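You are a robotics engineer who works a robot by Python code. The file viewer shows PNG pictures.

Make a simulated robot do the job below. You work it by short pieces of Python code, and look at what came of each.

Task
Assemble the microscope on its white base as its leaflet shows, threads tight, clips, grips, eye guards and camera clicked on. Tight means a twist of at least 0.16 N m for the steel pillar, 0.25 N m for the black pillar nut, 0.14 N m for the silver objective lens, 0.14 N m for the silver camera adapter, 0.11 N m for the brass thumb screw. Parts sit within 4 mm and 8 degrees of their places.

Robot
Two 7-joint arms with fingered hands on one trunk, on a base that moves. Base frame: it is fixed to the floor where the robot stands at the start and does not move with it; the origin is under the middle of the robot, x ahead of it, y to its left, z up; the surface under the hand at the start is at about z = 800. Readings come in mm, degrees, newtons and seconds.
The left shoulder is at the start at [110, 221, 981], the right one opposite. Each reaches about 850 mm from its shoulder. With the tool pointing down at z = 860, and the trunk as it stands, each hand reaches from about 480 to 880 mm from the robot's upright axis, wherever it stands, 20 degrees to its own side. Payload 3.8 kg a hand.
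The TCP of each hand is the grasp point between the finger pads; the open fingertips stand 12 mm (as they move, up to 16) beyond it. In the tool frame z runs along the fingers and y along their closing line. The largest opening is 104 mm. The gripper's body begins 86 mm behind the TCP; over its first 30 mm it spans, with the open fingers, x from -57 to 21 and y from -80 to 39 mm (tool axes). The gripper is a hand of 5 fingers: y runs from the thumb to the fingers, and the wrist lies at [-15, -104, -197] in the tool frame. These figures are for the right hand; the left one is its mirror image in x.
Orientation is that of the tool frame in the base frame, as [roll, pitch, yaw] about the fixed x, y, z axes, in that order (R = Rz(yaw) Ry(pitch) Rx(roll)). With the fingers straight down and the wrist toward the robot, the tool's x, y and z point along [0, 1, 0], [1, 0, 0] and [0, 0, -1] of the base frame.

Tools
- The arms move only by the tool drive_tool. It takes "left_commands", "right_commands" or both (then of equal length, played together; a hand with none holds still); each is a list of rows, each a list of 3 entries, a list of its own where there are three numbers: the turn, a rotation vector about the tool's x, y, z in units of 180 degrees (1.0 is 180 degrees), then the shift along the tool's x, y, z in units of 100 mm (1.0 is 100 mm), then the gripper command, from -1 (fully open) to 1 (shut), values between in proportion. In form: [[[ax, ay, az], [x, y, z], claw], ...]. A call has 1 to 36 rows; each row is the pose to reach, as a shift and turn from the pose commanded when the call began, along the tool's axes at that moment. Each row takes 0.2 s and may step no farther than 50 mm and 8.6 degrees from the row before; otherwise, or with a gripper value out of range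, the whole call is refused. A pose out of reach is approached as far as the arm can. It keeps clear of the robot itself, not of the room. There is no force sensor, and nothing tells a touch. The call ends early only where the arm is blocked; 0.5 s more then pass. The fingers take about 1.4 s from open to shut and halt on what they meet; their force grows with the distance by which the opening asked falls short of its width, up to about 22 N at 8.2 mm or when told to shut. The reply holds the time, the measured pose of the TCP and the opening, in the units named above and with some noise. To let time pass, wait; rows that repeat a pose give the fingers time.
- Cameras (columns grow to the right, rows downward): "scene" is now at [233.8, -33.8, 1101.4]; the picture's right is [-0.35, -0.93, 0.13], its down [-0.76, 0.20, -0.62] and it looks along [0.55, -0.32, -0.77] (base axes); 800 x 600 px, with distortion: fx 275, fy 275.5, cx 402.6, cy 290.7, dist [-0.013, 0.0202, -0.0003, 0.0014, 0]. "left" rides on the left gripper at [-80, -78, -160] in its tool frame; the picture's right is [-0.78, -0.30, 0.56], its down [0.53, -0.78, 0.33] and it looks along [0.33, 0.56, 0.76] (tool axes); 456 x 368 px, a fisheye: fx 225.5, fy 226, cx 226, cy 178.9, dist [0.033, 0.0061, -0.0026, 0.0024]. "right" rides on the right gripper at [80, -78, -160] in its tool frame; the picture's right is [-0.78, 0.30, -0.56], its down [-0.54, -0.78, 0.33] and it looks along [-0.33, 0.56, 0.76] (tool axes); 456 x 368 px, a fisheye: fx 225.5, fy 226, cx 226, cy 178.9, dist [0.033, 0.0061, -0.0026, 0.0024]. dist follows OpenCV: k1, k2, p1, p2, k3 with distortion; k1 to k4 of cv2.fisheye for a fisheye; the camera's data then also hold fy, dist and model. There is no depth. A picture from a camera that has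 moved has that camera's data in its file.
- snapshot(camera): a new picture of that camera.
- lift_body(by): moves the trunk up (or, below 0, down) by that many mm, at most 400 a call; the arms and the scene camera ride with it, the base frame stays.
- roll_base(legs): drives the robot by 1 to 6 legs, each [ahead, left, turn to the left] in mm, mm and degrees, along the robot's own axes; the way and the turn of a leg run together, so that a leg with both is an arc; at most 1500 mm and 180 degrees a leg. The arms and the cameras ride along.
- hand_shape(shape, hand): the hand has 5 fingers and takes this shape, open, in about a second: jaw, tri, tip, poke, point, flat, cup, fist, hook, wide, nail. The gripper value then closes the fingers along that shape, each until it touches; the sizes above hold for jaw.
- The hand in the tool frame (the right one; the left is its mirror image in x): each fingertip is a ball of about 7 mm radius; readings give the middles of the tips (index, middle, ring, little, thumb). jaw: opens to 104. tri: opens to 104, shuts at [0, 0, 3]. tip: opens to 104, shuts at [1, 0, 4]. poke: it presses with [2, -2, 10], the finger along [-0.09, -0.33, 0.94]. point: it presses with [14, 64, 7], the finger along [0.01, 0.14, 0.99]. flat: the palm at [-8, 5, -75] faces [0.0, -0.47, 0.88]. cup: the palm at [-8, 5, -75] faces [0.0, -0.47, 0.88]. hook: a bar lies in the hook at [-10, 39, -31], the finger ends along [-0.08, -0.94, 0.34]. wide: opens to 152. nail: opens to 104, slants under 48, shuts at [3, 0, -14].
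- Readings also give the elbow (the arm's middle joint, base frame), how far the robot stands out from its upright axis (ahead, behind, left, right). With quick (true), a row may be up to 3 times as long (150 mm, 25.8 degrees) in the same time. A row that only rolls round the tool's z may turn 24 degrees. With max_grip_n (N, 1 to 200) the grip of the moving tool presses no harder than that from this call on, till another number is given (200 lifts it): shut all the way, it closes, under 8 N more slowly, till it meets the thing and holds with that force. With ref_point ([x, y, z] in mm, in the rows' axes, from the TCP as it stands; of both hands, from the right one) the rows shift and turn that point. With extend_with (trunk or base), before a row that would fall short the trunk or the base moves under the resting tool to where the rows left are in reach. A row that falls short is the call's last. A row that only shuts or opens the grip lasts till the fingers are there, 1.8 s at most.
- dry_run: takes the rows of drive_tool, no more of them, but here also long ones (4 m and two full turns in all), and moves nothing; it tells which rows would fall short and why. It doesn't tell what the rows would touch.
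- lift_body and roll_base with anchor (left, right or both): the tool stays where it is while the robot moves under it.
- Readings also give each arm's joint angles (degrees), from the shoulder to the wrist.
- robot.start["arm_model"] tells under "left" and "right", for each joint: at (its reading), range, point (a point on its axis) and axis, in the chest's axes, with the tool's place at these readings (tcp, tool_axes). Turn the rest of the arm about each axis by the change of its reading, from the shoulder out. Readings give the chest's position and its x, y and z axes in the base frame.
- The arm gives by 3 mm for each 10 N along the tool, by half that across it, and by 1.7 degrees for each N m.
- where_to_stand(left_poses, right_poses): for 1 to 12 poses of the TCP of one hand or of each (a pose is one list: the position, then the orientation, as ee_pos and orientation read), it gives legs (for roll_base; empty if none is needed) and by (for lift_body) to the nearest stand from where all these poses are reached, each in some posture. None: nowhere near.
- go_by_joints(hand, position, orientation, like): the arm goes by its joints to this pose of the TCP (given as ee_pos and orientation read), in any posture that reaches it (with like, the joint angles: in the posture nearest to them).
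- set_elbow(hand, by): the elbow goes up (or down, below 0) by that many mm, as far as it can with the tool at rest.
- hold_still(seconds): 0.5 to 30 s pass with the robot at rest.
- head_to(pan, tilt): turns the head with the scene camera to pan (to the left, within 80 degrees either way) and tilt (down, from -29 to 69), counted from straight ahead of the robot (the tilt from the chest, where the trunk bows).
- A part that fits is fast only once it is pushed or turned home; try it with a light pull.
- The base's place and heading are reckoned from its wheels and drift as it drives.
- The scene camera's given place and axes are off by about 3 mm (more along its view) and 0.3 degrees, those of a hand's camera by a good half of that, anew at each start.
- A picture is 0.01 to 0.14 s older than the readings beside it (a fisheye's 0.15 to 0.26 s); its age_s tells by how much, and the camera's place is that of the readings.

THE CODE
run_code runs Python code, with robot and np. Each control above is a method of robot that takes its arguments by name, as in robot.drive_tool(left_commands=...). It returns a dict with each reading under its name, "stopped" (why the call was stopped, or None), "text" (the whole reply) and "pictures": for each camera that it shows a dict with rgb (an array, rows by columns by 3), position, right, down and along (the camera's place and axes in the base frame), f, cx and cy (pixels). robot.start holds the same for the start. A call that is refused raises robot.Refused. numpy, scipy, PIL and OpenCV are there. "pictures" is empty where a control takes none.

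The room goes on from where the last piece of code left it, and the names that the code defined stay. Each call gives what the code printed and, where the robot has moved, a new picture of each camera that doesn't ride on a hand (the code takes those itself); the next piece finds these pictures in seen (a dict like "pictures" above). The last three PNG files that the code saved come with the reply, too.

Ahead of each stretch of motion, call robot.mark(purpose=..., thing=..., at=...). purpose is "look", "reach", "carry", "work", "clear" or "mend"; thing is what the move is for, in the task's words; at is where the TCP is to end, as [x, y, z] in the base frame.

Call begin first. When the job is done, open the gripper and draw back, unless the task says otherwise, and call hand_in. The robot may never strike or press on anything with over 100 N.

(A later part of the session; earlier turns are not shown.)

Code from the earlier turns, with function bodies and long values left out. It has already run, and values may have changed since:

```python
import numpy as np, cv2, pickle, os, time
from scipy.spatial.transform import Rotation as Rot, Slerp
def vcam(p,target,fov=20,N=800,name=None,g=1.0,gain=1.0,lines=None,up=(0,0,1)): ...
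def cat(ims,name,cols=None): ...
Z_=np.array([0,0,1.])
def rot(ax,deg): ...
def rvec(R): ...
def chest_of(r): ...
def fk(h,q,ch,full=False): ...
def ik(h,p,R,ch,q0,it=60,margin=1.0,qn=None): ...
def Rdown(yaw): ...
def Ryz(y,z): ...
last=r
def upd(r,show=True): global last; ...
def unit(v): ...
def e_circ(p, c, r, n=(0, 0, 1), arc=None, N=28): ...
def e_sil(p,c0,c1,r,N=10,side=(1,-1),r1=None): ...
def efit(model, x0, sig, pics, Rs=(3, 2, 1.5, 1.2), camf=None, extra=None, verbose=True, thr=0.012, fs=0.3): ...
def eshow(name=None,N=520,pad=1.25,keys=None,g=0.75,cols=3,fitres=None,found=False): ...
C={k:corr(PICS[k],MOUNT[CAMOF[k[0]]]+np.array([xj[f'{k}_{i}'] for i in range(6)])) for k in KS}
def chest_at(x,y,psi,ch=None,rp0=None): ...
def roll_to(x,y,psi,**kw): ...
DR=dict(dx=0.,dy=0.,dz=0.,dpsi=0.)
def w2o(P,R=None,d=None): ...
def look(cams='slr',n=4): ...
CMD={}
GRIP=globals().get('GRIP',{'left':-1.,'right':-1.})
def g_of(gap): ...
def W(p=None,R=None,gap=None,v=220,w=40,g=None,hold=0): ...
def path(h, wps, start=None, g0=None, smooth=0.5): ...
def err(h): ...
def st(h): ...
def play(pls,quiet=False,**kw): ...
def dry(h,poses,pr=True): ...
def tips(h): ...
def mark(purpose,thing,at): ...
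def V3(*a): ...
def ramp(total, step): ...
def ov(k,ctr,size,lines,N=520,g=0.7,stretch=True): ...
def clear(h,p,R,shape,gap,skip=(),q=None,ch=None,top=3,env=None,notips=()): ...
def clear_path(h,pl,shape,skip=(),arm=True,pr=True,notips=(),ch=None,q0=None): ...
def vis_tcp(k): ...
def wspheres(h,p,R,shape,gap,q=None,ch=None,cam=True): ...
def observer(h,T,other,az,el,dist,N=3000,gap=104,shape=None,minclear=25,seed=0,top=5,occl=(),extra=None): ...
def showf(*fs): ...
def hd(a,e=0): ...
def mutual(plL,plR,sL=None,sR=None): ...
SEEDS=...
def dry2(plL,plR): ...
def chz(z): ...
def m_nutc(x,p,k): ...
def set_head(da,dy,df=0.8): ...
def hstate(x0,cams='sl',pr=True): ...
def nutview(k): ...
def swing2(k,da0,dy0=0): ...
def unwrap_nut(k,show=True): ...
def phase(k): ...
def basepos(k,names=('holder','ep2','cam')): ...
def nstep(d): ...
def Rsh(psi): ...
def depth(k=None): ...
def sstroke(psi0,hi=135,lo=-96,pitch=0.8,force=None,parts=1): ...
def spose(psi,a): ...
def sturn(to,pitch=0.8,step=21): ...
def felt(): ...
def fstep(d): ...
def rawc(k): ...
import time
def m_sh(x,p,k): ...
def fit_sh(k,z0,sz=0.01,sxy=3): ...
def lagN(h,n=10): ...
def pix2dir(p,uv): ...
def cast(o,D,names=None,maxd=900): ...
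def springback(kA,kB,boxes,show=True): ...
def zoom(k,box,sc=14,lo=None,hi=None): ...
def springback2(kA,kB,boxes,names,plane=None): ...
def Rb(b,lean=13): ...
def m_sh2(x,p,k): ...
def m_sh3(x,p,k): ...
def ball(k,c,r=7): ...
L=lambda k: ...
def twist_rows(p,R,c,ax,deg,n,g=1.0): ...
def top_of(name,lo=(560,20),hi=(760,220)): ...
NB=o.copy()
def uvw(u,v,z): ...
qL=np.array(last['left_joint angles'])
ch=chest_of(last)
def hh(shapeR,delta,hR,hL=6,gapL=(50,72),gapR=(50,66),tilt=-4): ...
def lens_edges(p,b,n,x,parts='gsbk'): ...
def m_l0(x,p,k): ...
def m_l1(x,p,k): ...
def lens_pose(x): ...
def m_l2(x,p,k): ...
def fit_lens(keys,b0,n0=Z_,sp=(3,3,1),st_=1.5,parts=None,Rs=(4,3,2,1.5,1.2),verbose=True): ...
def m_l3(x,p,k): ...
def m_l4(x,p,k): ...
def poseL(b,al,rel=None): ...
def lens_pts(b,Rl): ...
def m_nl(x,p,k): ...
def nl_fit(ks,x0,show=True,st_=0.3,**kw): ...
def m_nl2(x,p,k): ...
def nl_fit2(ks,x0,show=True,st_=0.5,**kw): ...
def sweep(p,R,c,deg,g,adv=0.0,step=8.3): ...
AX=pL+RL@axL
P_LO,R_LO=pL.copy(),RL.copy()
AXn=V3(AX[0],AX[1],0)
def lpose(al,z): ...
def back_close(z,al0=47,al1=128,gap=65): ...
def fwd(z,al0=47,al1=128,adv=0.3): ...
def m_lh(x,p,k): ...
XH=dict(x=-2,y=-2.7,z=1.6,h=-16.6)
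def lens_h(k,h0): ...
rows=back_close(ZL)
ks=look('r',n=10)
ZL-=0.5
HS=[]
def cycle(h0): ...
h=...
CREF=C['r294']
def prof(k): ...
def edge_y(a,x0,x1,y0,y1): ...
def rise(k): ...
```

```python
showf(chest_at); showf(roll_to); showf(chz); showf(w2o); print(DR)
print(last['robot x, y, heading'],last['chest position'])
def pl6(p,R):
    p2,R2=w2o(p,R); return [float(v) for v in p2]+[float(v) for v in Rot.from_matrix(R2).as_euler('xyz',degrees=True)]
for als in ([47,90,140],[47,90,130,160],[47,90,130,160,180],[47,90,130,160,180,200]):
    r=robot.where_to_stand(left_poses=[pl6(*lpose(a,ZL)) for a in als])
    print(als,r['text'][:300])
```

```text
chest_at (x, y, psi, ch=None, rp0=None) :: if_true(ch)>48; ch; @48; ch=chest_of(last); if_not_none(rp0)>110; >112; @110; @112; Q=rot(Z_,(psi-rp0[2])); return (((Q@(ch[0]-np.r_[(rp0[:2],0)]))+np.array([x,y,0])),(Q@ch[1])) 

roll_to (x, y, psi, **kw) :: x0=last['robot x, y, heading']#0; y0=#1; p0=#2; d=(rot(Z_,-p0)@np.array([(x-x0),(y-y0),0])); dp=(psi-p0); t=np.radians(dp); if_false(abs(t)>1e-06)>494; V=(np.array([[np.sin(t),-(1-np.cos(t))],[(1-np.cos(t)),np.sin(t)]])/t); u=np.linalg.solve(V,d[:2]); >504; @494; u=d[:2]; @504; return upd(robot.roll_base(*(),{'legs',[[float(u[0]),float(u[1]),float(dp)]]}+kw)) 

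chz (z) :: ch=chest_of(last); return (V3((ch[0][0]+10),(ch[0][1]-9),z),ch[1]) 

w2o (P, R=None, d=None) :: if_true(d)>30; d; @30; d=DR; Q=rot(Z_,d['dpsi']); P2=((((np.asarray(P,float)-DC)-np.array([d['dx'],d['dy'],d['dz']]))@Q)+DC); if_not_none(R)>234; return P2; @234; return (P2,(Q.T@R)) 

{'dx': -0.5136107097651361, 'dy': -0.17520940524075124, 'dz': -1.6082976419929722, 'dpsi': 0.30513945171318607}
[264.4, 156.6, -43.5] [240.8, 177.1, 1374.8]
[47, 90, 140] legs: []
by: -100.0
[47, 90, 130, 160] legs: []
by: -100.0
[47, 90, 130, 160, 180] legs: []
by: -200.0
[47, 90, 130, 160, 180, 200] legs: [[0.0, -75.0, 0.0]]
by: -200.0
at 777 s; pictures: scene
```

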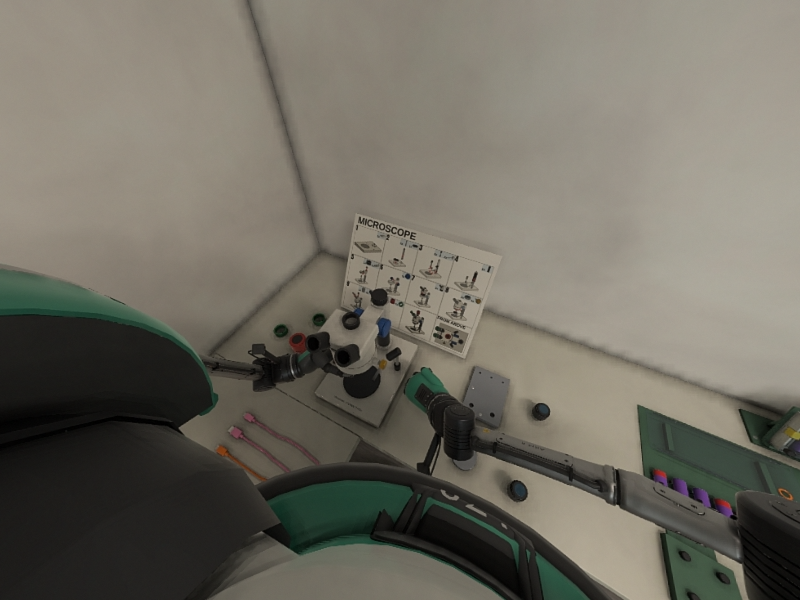

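```python
ADP=V3(842.7,144,798); CAMP=V3(829.2,254.9,798); G1=V3(899,301,798); G2=V3(901.5,188.2,798); EP1=V3(320.5,-111.7,798); EP2=V3(426.1,-256.9,798)
oH,RH=set_head(-0.5,0.7); print(oH,RH)
PORT=oH+RH@V3(-12.2,0,139.4); print(PORT)
def yawrange(h,p,cz,yaws,seed):
    chh=(V3(ch[0][0],ch[0][1],cz),ch[1]); o_=[]
    for y in yaws:
        best=None
        for s in seed:
            q,e=ik(h,*w2o(p,Rdown(y)),chh,s,it=70,margin=4)
            if e<0.5: best=q;break
        o_.append('%d%s'%(y,'' if best is not None else 'x'))
    return ' '.join(o_)
sdL=[np.array(last['left_joint angles'])]+[np.array(s) for s in SEEDS['left'][:3]]
sdR=[np.array(last['right_joint angles'])]+[np.array(s) for s in SEEDS['right'][:3]]
for cz in (1374,1314,1254):
    print(cz,'shoulder',fk('left',qL,(V3(ch[0][0],ch[0][1],cz),ch[1]),True)[2][1].round())
    for nm,p in (('adp',ADP+Z_*30),('cam',CAMP+Z_*30),('g1',G1+Z_*13),('g2',G2+Z_*13),('port',PORT+Z_*25)):
        print('  L',nm,yawrange('left',p,cz,range(-150,91,30),sdL))
    print('  R port',yawrange('right',PORT+Z_*25,cz,range(-150,121,30),sdR))
```

```text
[658.22 117.03 933.13] [[-0.69 -0.72  0.  ]
 [ 0.72 -0.69  0.  ]
 [ 0.    0.    1.  ]]
[ 666.68  108.24 1072.53]
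1374 shoulder [ 422.  311. 1374.]
  L adp -150x -120 -90 -60 -30 0 30 60 90
  L cam -150 -120 -90 -60 -30 0 30 60 90
  L g1 -150x -120x -90 -60 -30 0 30 60 90
  L g2 -150x -120x -90 -60 -30 0 30 60 90x
  L port -150 -120 -90 -60x -30x 0x 30 60 90
  R port -150x -120x -90x -60x -30 0 30 60 90 120x
1314 shoulder [ 422.  311. 1314.]
  L adp -150 -120 -90 -60 -30 0 30 60 90
  L cam -150 -120 -90 -60 -30 0 30 60 90
  L g1 -150x -120x -90 -60 -30 0 30 60 90
  L g2 -150x -120x -90 -60 -30 0 30 60 90
  L port -150 -120 -90 -60x -30x 0x 30 60 90
  R port -150x -120x -90x -60x -30 0 30 60 90 120x
1254 shoulder [ 422.  311. 1254.]
  L adp -150 -120 -90 -60 -30 0 30 60 90
  L cam -150 -120 -90 -60 -30 0 30 60 90
  L g1 -150x -120 -90 -60 -30 0 30 60 90
  L g2 -150x -120 -90 -60 -30 0 30 60 90
  L port -150 -120 -90 -60x -30x 0x 30 60 90
  R port -150x -120x -90x -60x -30 0 30 60 90 120x
at 777 s; pictures: none, as the robot has not moved
```

```python
hv=hd(-43.5); lv=hd(46.5)
def okpose(h,poses,back=0,down=0,left=0):
    ps=[pl6(p+hv*back-lv*left+Z_*down,R) for p,R in poses]
    t=robot.where_to_stand(**{h+'_poses':ps})['text']
    return 'legs: []' in t and ('by: 0' in t or 'by: -0' in t),t
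tdir=unit(RH@V3(1,0,1))
MOUTH={s:oH+RH@V3(63.65,32*sg_,139.6) for s,sg_ in (('a',1),('b',-1))}; print(MOUTH,tdir)
def Rtube(roll):  # roll 0: fingers' y points up-back (wrist low, in front)
    return rot(-tdir,roll)@Ryz(Z_,-tdir)
t0=time.time()
for back,down in ((0,0),(0,100),(100,0),(100,60),(100,120),(160,60)):
    print('back',back,'down',down)
    print('  lens',[a for a in (47,140,150,160,170,180,190) if okpose('left',[lpose(a,ZL)],back,down)[0]])
    print('  L port',[y for y in range(-150,91,30) if okpose('left',[(PORT+Z_*25,Rdown(y))],back,down)[0]])
    print('  R tube',[r for r in range(-180,180,30) if okpose('right',[(MOUTH[s]+tdir*d,Rtube(r)) for s in 'ab' for d in (20,60)],back,down)[0]])
    print('  L tube',[r for r in range(-180,180,30) if okpose('left',[(MOUTH[s]+tdir*d,Rtube(r)) for s in 'ab' for d in (20,60)],back,down)[0]])
    print('  L picks',[y for y in range(-120,61,30) if okpose('left',[(p,Rdown(y)) for p in (ADP+Z_*30,CAMP+Z_*30,G1+Z_*13,G2+Z_*13)],back,down)[0]], round(time.time()-t0))
    if time.time()-t0>200: break
```

```text
{'a': array([ 591.01,  140.66, 1072.73]), 'b': array([ 637.1 ,  185.06, 1072.73])} [-0.49  0.51  0.71]
back 0 down 0
  lens []
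  L port [-150, -120, -90, 30, 60, 90]
  R tube []
  L tube []
  L picks [] 25
back 0 down 100
  lens [47, 140, 150, 160]
  L port [-150, -120, -90, 30, 60, 90]
  R tube []
  L tube []
  L picks [-30, 0, 30] 52
back 100 down 0
  lens []
  L port [-150, -120, -90, -60, -30, 0, 30, 60, 90]
  R tube [-120, -90, -60]
  L tube []
  L picks [] 76
back 100 down 60
  lens [140]
  L port [-150, -120, -90, -60, -30, 0, 30, 60, 90]
  R tube [-150, -120, -90]
  L tube []
  L picks [] 105
back 100 down 120
  lens [140, 150]
  L port [-150, -120, -90, -60, -30, 0, 30, 60, 90]
  R tube [-150, -120, -90]
  L tube []
  L picks [] 137
back 160 down 60
  lens []
  L port [-120, -90, -60, -30, 0, 30, 60]
  R tube [-120, -90, -60, -30]
  L tube [-180, -150, 90, 120, 150]
  L picks [] 166
at 777 s; pictures: scene
```

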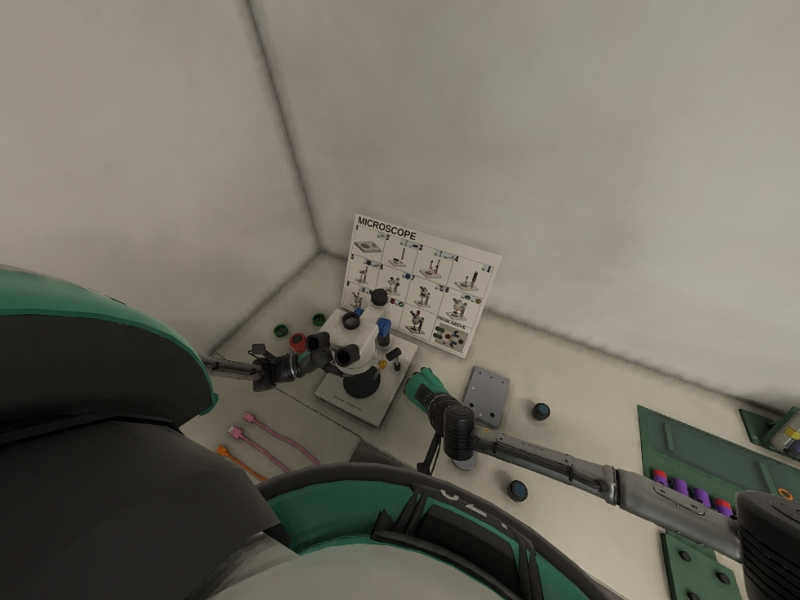

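```python
rows=fwd(ZL+0.3,adv=0.3)
play({'left':rows[:2]+[rows[1]]},quiet=True); k1=look('r',n=8)[0]
print(np.degrees(np.linalg.norm(rvec(rows[1][1]@R_LO.T))))
play({'left':rows[2:]+[(rows[-1][0],rows[-1][1],g_of(65))]})
cat([ov('r300',NB-Z_*8,70,[],N=700),ov(k1,NB-Z_*8,70,[],N=700)],'/tmp/q.png',1)
```

```text
9.346153846153848
l t 781.5 p [658.15 119.04 924.79] z [0.615, -0.786, 0.065] yaw 38.1 err [-0.42  0.68  0.24] [0.2  0.18 0.15] gap 67.6 q [-5, 38, -67, 87, 100, 94, 41] elb [523, 432, 1128]
at 781 s; pictures: scene, q.png
```

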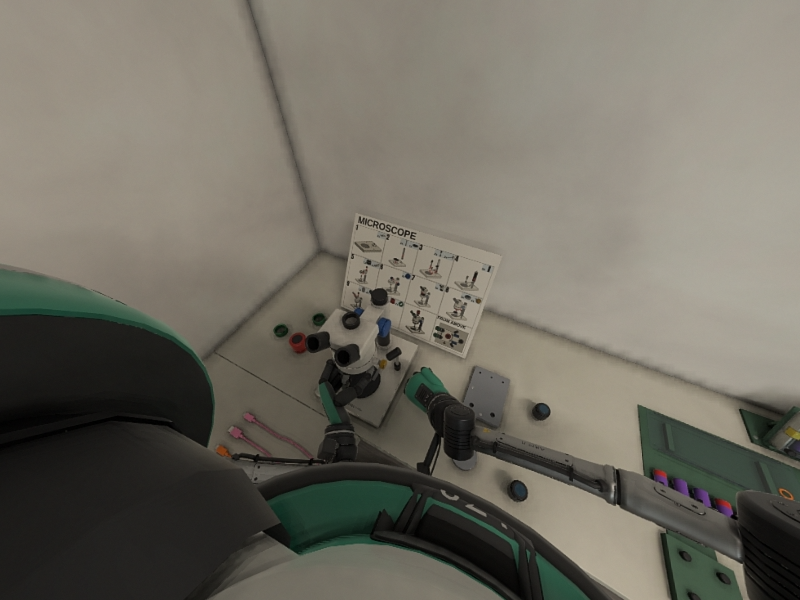

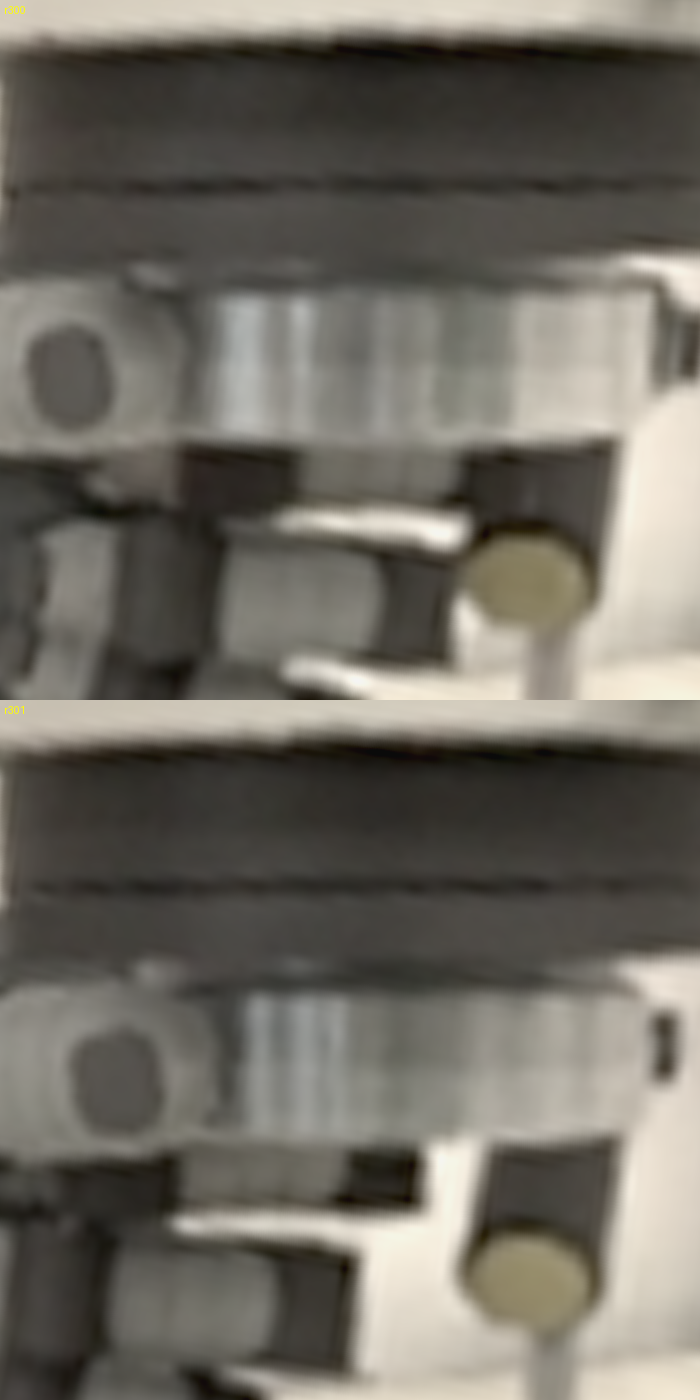

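```python
ch=chest_of(last); ch110=(ch[0]-Z_*110,ch[1])
q=np.array(last['left_joint angles']); Ss=[]
for al in (128,145,162):
    p,R=lpose(al,ZL); q,e=ik('left',*w2o(p,R),ch110,q,it=80,margin=2); print(al,q.round(),e.round(1),clear('left',p,R,'tip',65,q=q,ch=ch110,top=3,notips=('head',)))
    Ss.append(wspheres('left',p,R,'tip',60,q=q,ch=ch110)[22:])
Ssw=np.vstack(Ss)
T=NB+V3(0,0,-4)+hd(225)*40
res=observer('right',T,Ssw,(212,255),(-3,10),(150,270),N=6000,gap=60,minclear=25,top=8,occl=('arm',))
```

```text
128 [ -8.  52. -64. 115. 102.  97.  27.] 0.0 [(1.4, 'head', 'index'), (17.2, 'arm', 'index'), (27.2, 'tboss', 'tipT')]
145 [ -7.  39. -61. 110. 104. 109.  19.] 0.0 [(1.4, 'head', 'index'), (17.3, 'arm', 'index'), (26.0, 'tboss', 'thumb')]
162 [-11.  22. -48. 103.  96. 113.  12.] 0.0 [(1.4, 'head', 'index'), (17.5, 'arm', 'index'), (24.7, 'tboss', 'thumb')]
0 3.44 [635. -80. 879.] z [ 0.6  -0.54 -0.58] y [ 0.59  0.8  -0.13] uv [336.  56.] az el d [214.  -3. 219.] (35.9, 'lampR', 'index')
1 3.45 [638. -51. 858.] z [ 0.58  0.03 -0.81] y [0.72 0.46 0.53] uv [191.  38.] az el d [212.  -0. 204.] (28.9, 'desk', 'tipT')
2 3.56 [667. -55. 879.] z [ 0.67  0.02 -0.74] y [0.64 0.49 0.59] uv [169.  36.] az el d [217.  -1. 189.] (38.5, 'lampR', 'index')
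3 3.65 [641. -93. 872.] z [ 0.52 -0.65 -0.55] y [ 0.58  0.74 -0.34] uv [381.  58.] az el d [216.  -1. 208.] (30.5, 'lampR', 'middle')
4 3.7 [609. -81. 851.] z [ 0.45 -0.38 -0.81] y [ 0.54  0.84 -0.1 ] uv [331.  53.] az el d [217.   3. 240.] (37.3, 'desk', 'tipI')
5 3.7 [597. -49. 866.] z [ 0.65 -0.06 -0.76] y [0.44 0.84 0.31] uv [266.  90.] az el d [214.  -3. 269.] (43.6, 'lampR', 'index')
6 3.7 [669. -64. 886.] z [ 0.73  0.06 -0.68] y [0.57 0.49 0.66] uv [156.  37.] az el d [221.  -3. 201.] (50.0, 'lampR', 'index')
7 3.75 [650. -58. 880.] z [ 0.62 -0.01 -0.78] y [0.72 0.4  0.57] uv [158.  41.] az el d [213.   3. 192.] (42.5, 'lampR', 'index')
at 781 s; pictures: none, as the robot has not moved
```

```python
pO,RO=res[4][1],res[4][2]
q,e=ik('right',*w2o(pO,RO),ch110,np.array(last['right_joint angles']),it=80,margin=4); print(q.round(),e,clear('right',pO,RO,'tip',60,q=q,ch=ch110))
plR=path('right',[W(pO,RO,v=80,w=25)])
clear_path('right',plR,'tip'); dry('right',plR)
for a in (47,128):
    q,e=ik('left',*w2o(*lpose(a,ZL)),ch110,np.array(last['left_joint angles']),it=120,margin=4); print(a,q.round(),e,clear('left',*lpose(a,ZL),'tip',65,q=q,ch=ch110,notips=('head',)))
print(last['stands out'])
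```

```text
[  75.   26. -114.  103.   28.  -28.   -0.] 0.021978273956493558 [(37.3, 'desk', 'tipI'), (42.8, 'base', 'tipI'), (53.3, 'lampR', 'index')]
right clear [(31.9, 'desk', 'tipI', 0), (39.1, 'base', 'tipI', 0), (45.5, 'lampR', 'index', 3), (49.4, 'holder', 'tipT', 0), (60.2, 'tscrew', 'middle', 0)] ik 0.1 rows 8
right dry: every row is in reach
47 [ 18.  76. -77.  92.  35.  63. 107.] 0.01683727294629247 [(1.8, 'head', 'thumb'), (10.8, 'lampL', 'ring'), (17.4, 'arm', 'index')]
128 [ -8.  52. -64. 115. 102.  97.  27.] 0.016446590815590207 [(1.4, 'head', 'index'), (17.2, 'arm', 'index'), (27.2, 'tboss', 'tipT')]
[375.0, 389.0, 457.0, 369.0]
at 781 s; pictures: scene
```

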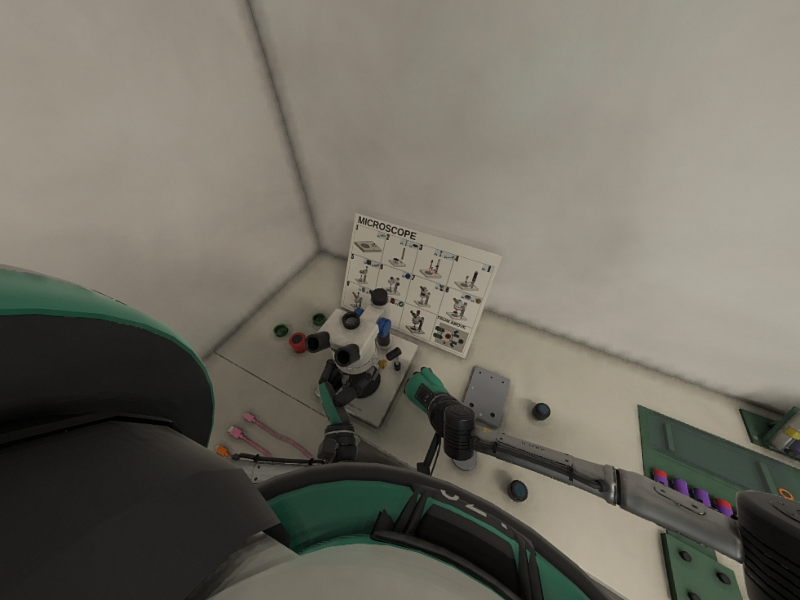

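```python
g=g_of(68)
plL=[lpose(128-(128-54)*f,ZL+0.6-3.6*min(1,2*f))+(g,) for f in ramp(128-54,8.4)]
mutual(plL,plR); dry2(plL,plR)
mark('work','silver objective lens',plL[-1][0])
ok=play({'left':plL,'right':plR})
if ok:
    r=upd(robot.lift_body(by=-110,anchor='both')); print(r['stopped']); st('left'); st('right'); print(last['chest position'],last['chest axes'],last['stands out'],last['robot x, y, heading'])
ks=look('lrs',n=8); print(ks)
cat([ov(ks[0],NB-Z_*4,130,[],N=700),ov(ks[1],NB-Z_*4,130,[],N=700)],'/tmp/r.png',2)
```

```text
mutual (78.5, 0, (np.int64(20), np.int64(0)))
dry2: every row is in reach
l t 784.3 p [660.07 116.35 920.19] z [-0.591, -0.804, 0.071] yaw -36.3 err [-0.96  1.08 -0.76] [ 0.03  0.17 -0.26] gap 68.2 q [20, 56, -88, 65, 43, 73, 101] elb [623, 432, 1197]
r t 784.3 p [608.22 -80.93 852.09] z [0.45, -0.384, -0.806] yaw 57.3 err [-0.71  0.36  0.79] [-0.01  0.07  0.02] gap 60.4 q [62, 19, -116, 84, 10, -18, 10] elb [247, -228, 1234]
None
l t 786.6 p [661.37 115.56 921.39] z [-0.588, -0.806, 0.069] yaw -36.1 err [0.35 0.29 0.44] [ 0.11  0.11 -0.06] gap 68.2 q [25, 79, -88, 97, 47, 63, 96] elb [646, 483, 1185]
r t 786.6 p [608.11 -80.13 852.89] z [0.45, -0.384, -0.806] yaw 57.3 err [-0.81  1.16  1.59] [-0.01  0.07  0.02] gap 60.4 q [83, 25, -120, 106, 22, -28, 11] elb [253, -276, 1202]
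[249.0, 169.8, 1262.7] [[0.7255, -0.687, -0.0415], [0.6876, 0.7261, -0.0001], [0.0302, -0.0285, 0.9991]] [437.0, 389.0, 562.0, 390.0] [264.5, 156.6, -43.5]
['l302', 'r302', 's302']
at 787 s; pictures: scene, r.png
```

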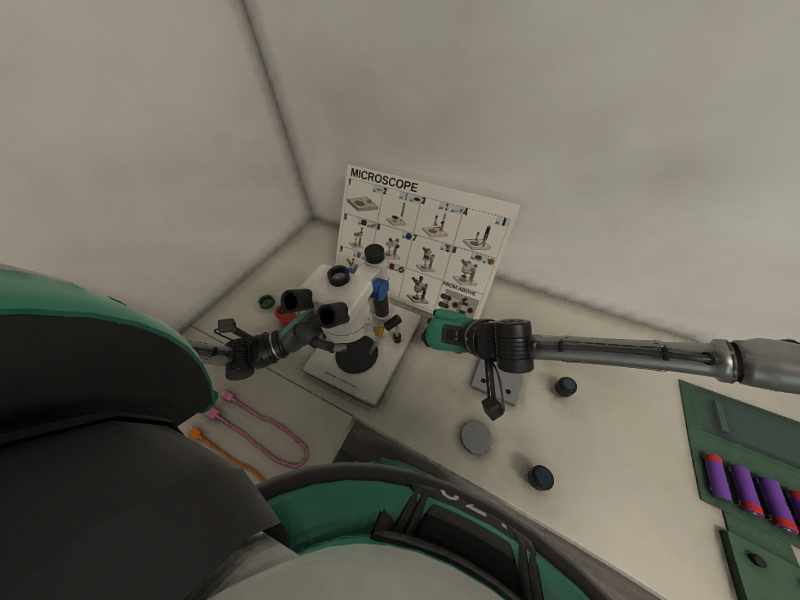

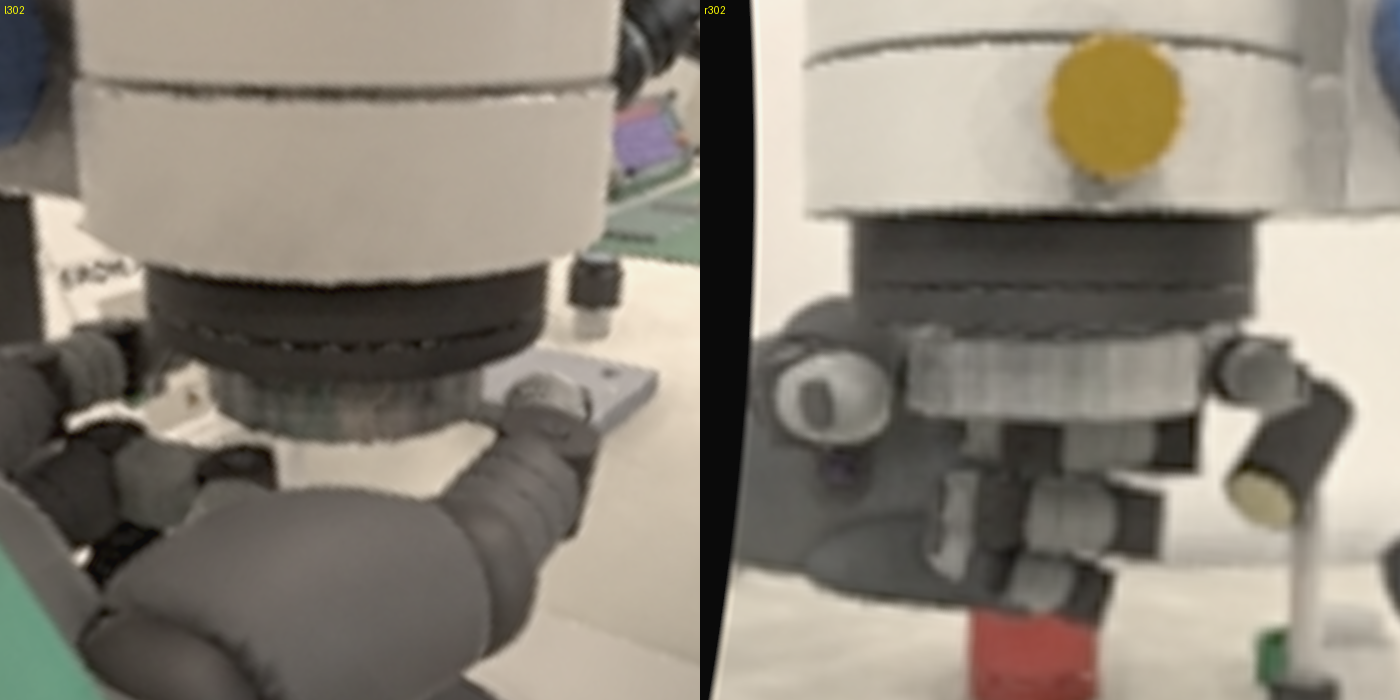

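```python
ch=chest_of(last)
def m_ringl(x,p,k):
    o=NB+V3(x['x'],x['y'],x['z'])
    return [e_sil(p,o+Z_*2,o+Z_*12,37.56,N=5,side=(-1,)),e_sil(p,o+Z_*22,o+Z_*41,47.1,N=7),e_circ(p,o+Z_*19.3,47.1,Z_,arc=(-70,70),N=40),e_circ(p,o+Z_*43.6,46.5,Z_,arc=(-70,70),N=40)]
def nose_in_left(k,x0=None):
    x=efit(m_ringl,x0 or dict(x=0,y=-2,z=0),dict(x=3,y=3,z=3),{k:C[k]},Rs=(4,3,2,1.5,1.2),verbose=False)
    pv1,Rv1=vis_tcp(k); o=NB+V3(x['x'],x['y'],x['z']); d=o-pv1
    return (Rv1.T@(d-Z_*d[2])).round(2),round(d[2],2)
for k in ('l294','l295','l296','l302'): print(k,nose_in_left(k))
eshow('/tmp/a.png')
```

```text
l294 (array([-0.06, -4.7 ,  0.55]), np.float64(10.1))
l295 (array([-0.02, -4.39,  0.74]), np.float64(9.38))
l296 (array([-0.07, -4.3 ,  0.14]), np.float64(8.59))
l302 (array([ 0.08, -1.98,  1.69]), np.float64(14.05))
at 787 s; pictures: a.png
```

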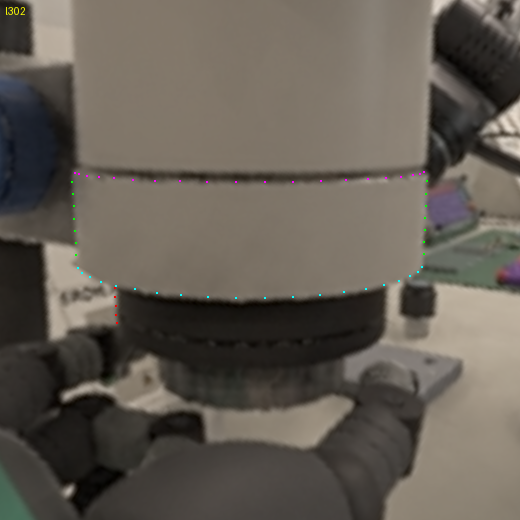

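```python
R_LO2=R_LO@rot(Z_,-1.8)
def lpose(al,z):
    R=rot(Z_,al-47)@R_LO2
    return V3(AXn[0],AXn[1],z)-R@V3(0,-2.6,2.2),R
ZL+=0.4
p,R=lpose(47,ZL)
play({'left':[lpose(50.5,ZL-1.5)+(g_of(65),),(p,R,g_of(62)),(p,R,1.0)]}); print(tips('left')[[0,4]].tolist())
ks=look('lr',n=8); print(nose_in_left(ks[0]))
for a1 in (150,155,160): dry('left',fwd(ZL,al1=a1))
cat([ov('r302',NB-Z_*4,110,[],N=700),ov(ks[1],NB-Z_*4,110,[],N=700)],'/tmp/s.png',2)
```

```text
l t 789.1 p [659.88 114.15 924.49] z [-0.685, -0.725, 0.071] yaw -43.4 err [-1.26 -0.86  0.23] [-0.07  0.   -0.29] gap 47.3 q [28, 78, -88, 94, 38, 63, 106] elb [649, 477, 1182]
[[-0.4, 28.2, 3.8], [0.4, -34.1, 2.5]]
(array([ 0.13, -1.54,  1.65]), np.float64(10.27))
left dry: every row is in reach
left dry: every row is in reach
left dry: every row is in reach
at 789 s; pictures: scene, s.png
```

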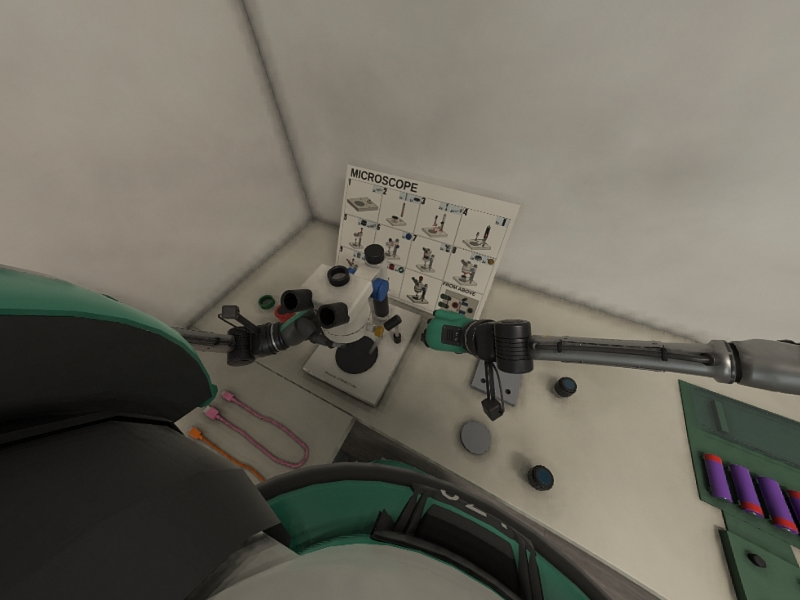

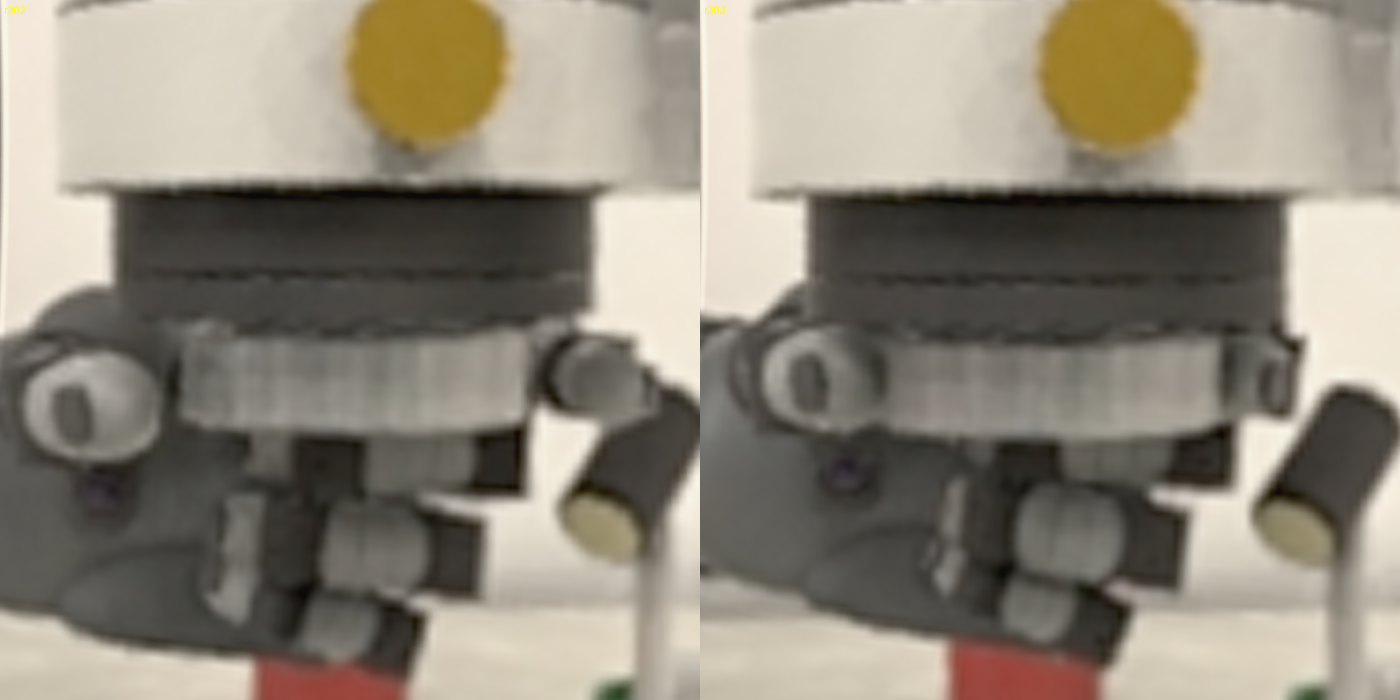

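```python
A1=157
CREF=C[ks[1]]
def rise2(k):
    p=dict(CREF,rgb=C[k]['rgb'])
    a=vcam(p,NB-Z_*4,np.degrees(110/np.linalg.norm(p['position']-NB)),700)['rgb'].mean(2)
    ref=edge_y(a,200,500,178,215); b=edge_y(a,200,360,405,450)
    return round((b-ref)*110/700,2)
print(rise2('r302'),rise2(ks[1]))
def back_close2(z,al0=47,al1=A1,gap=66):
    p,R=CMD['left']; g=g_of(gap)
    rows=[(p-Z_*0.3,R,g),(p-Z_*0.6,R,g)]
    fs=ramp(al1-al0,8.5)
    for i,f in enumerate(fs):
        rows.append(lpose(al1-(al1-al0)*f,z-1.0*(1-f))+(g if i<len(fs)-1 else g_of(60),))
    rows.append((rows[-1][0],rows[-1][1],1.0))
    return rows
def fwd(z,al0=47,al1=A1,adv=0.2):
    return [lpose(al0+(al1-al0)*f,z+adv*f)+(1.0,) for f in ramp(al1-al0,8.5)]
rows=fwd(ZL); gl=[(a,b,g_of(66)) for a,b,c in rows]
clear_path('left',gl,'tip',notips=('head',)); mutual(gl,[(CMD['right'][0],CMD['right'][1],GRIP['right'])])
def cycle():
    ok=play({'left':fwd(ZL)},quiet=True); t1=tips('left')[[0,4]]; e1=err('left')
    if not ok: return None
    kl=look('l',n=3)[0]
    ok=play({'left':back_close2(ZL)},quiet=True)
    if not ok: return None
    k=look('r',n=8)[0]; h=rise2(k); HS.append((k,h))
    print(k,'t',last['t'],'h',h,'end tips',t1.round(1).tolist(),'lag',round(-e1[1][2],2),'axis',nose_in_left(kl),'gap',last['left_finger_gap'],'y',tips('left')[[0,4],1].mean().round(1))
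    return h
h=cycle()
cat([ov(ks[1],NB-Z_*4,110,[],N=700),ov(HS[-1][0],NB-Z_*4,110,[],N=700)],'/tmp/t.png',2)
```

```text
38.65 38.84
left clear [(0.5, 'head', 'thumb', 0), (15.1, 'lampL', 'ring', 0), (17.8, 'arm', 'index', 5), (23.3, 'tboss', 'thumb', 14), (28.0, 'tscrew', 'thumb', 14)] ik 0.0 rows 15
mutual (96.8, 14, (np.int64(92), np.int64(97)))
r305 t 798.5 h 38.42 end tips [[-0.3, 29.1, 3.9], [0.8, -34.5, 3.3]] lag 0.19 axis (array([ 0.03, -3.74, -0.12]), np.float64(11.72)) gap 47.4 y -3.6
at 799 s; pictures: scene, t.png
```

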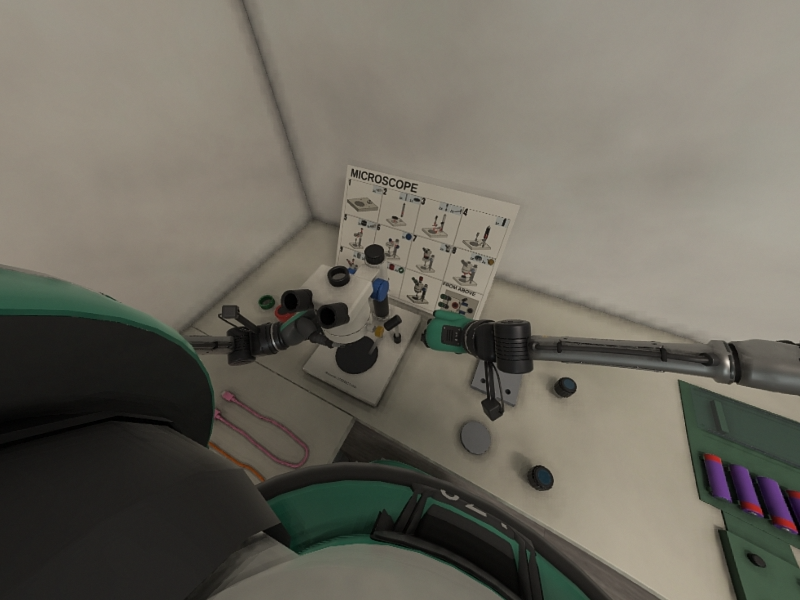

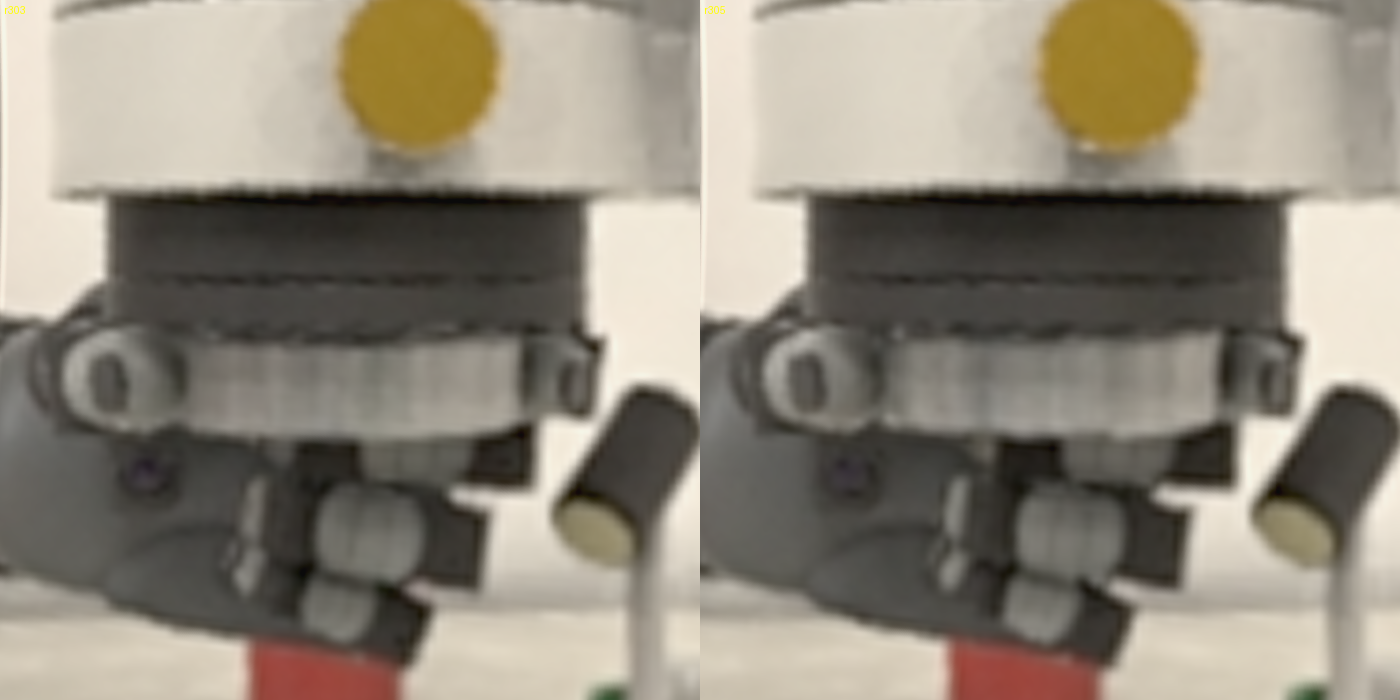

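```python
for i in range(3):
    h=cycle()
    if h is None: break
cat([ov(HS[-4][0],NB-Z_*4,110,[],N=700),ov(HS[-1][0],NB-Z_*4,110,[],N=700)],'/tmp/t.png',2)
```

```text
r307 t 807.6 h 38.32 end tips [[-0.3, 28.0, 3.9], [0.7, -35.3, 2.9]] lag 0.2 axis (array([ 0.22, -3.22,  2.74]), np.float64(10.47)) gap 47.9 y -2.7
r309 t 816.8 h 37.73 end tips [[-0.7, 30.1, 3.9], [-0.2, -34.8, 2.9]] lag -0.11 axis (array([ 0.13, -2.13,  1.83]), np.float64(10.11)) gap 47.5 y -2.2
r311 t 826.0 h 37.41 end tips [[0.3, 28.1, 3.7], [-0.2, -34.5, 4.0]] lag -0.21 axis (array([ 0.05, -4.6 ,  0.01]), np.float64(10.96)) gap 47.1 y -2.2
at 826 s; pictures: scene, t.png
```

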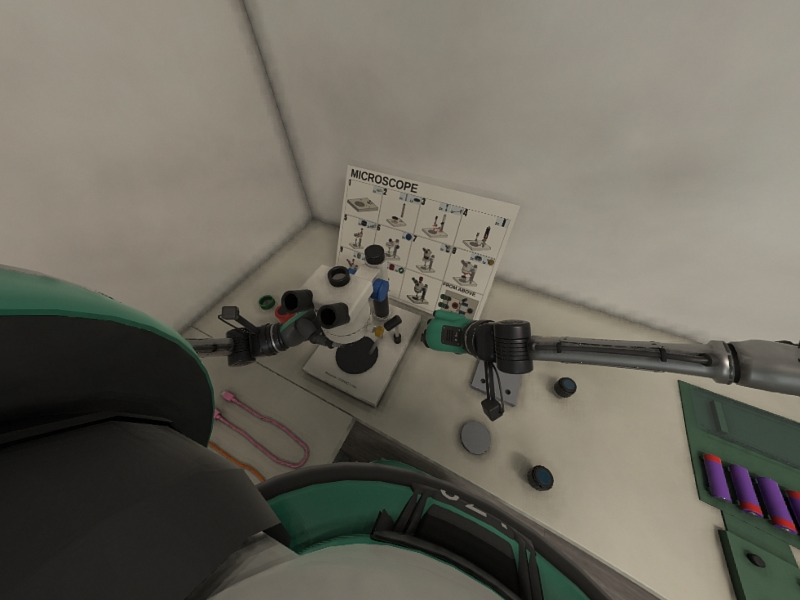

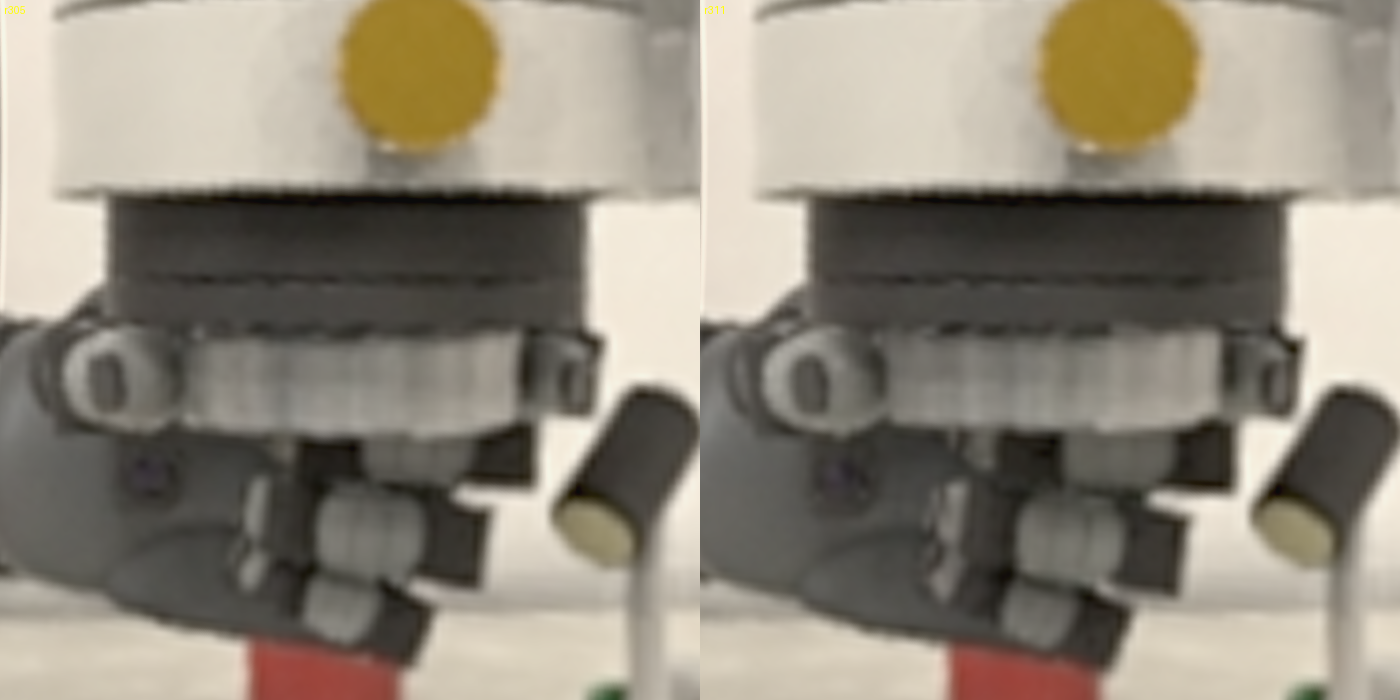

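```python
for i in range(2):
    h=cycle()
    if h is None: break
cat([ov(HS[-3][0],NB-Z_*4,110,[],N=700),ov(HS[-1][0],NB-Z_*4,110,[],N=700)],'/tmp/t.png',2)
```

```text
r313 t 835.2 h 37.25 end tips [[0.1, 29.3, 3.8], [0.0, -33.8, 3.2]] lag -0.11 axis (array([ 0.3 , -1.96,  4.3 ]), np.float64(9.93)) gap 47.2 y -2.0
r315 t 844.7 h 36.74 end tips [[-1.6, 29.3, 3.2], [0.3, -33.4, 2.4]] lag -0.1 axis (array([ 0.07, -2.51,  0.59]), np.float64(11.69)) gap 45.9 y -2.8
at 845 s; pictures: scene, t.png
```

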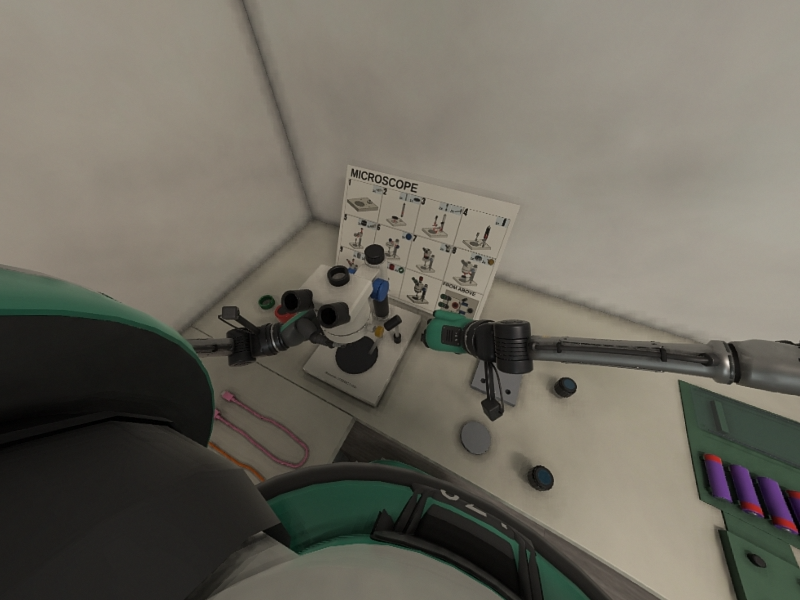

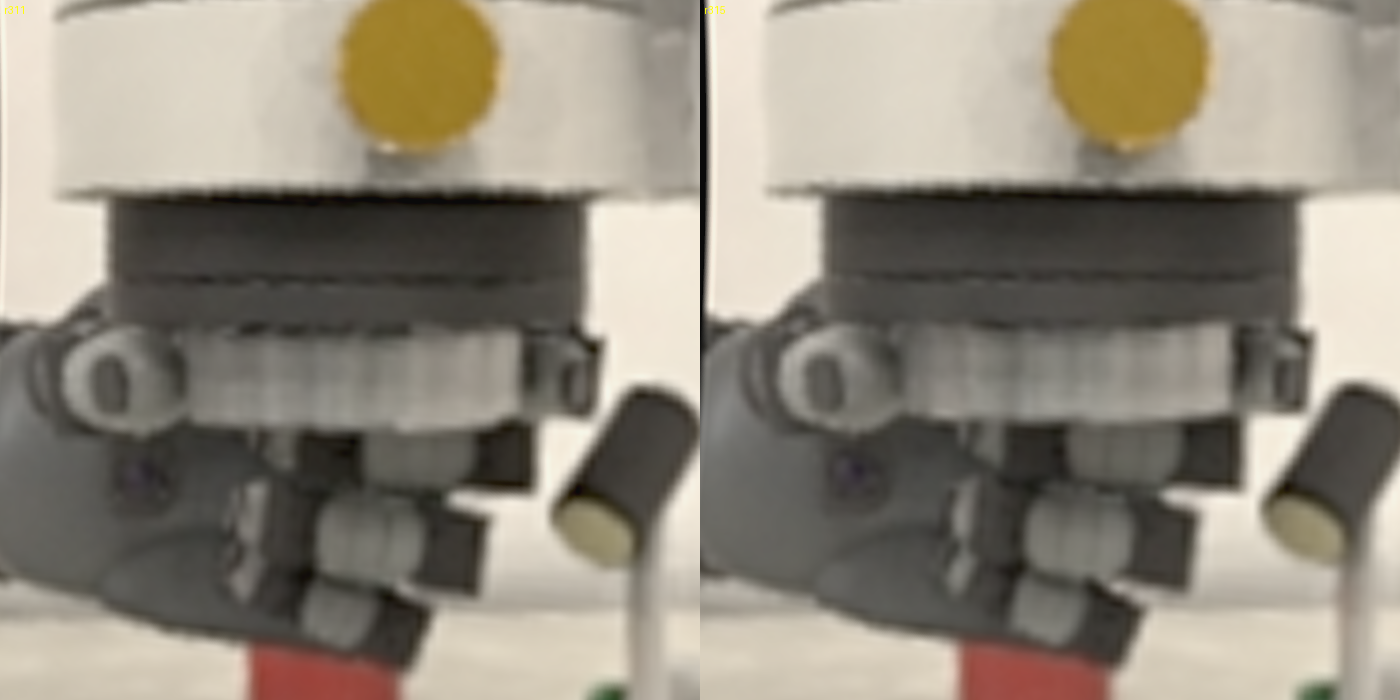

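```python
h=cycle()
cat([ov(HS[-2][0],NB-Z_*4,110,[],N=700),ov(HS[-1][0],NB-Z_*4,110,[],N=700)],'/tmp/t.png',2)
```

```text
r317 t 853.8 h 36.77 end tips [[0.4, 28.9, 3.8], [0.6, -34.0, 3.3]] lag 0.2 axis (array([ 0.29, -1.2 ,  4.  ]), np.float64(9.95)) gap 49.3 y -3.6
at 854 s; pictures: scene, t.png
```

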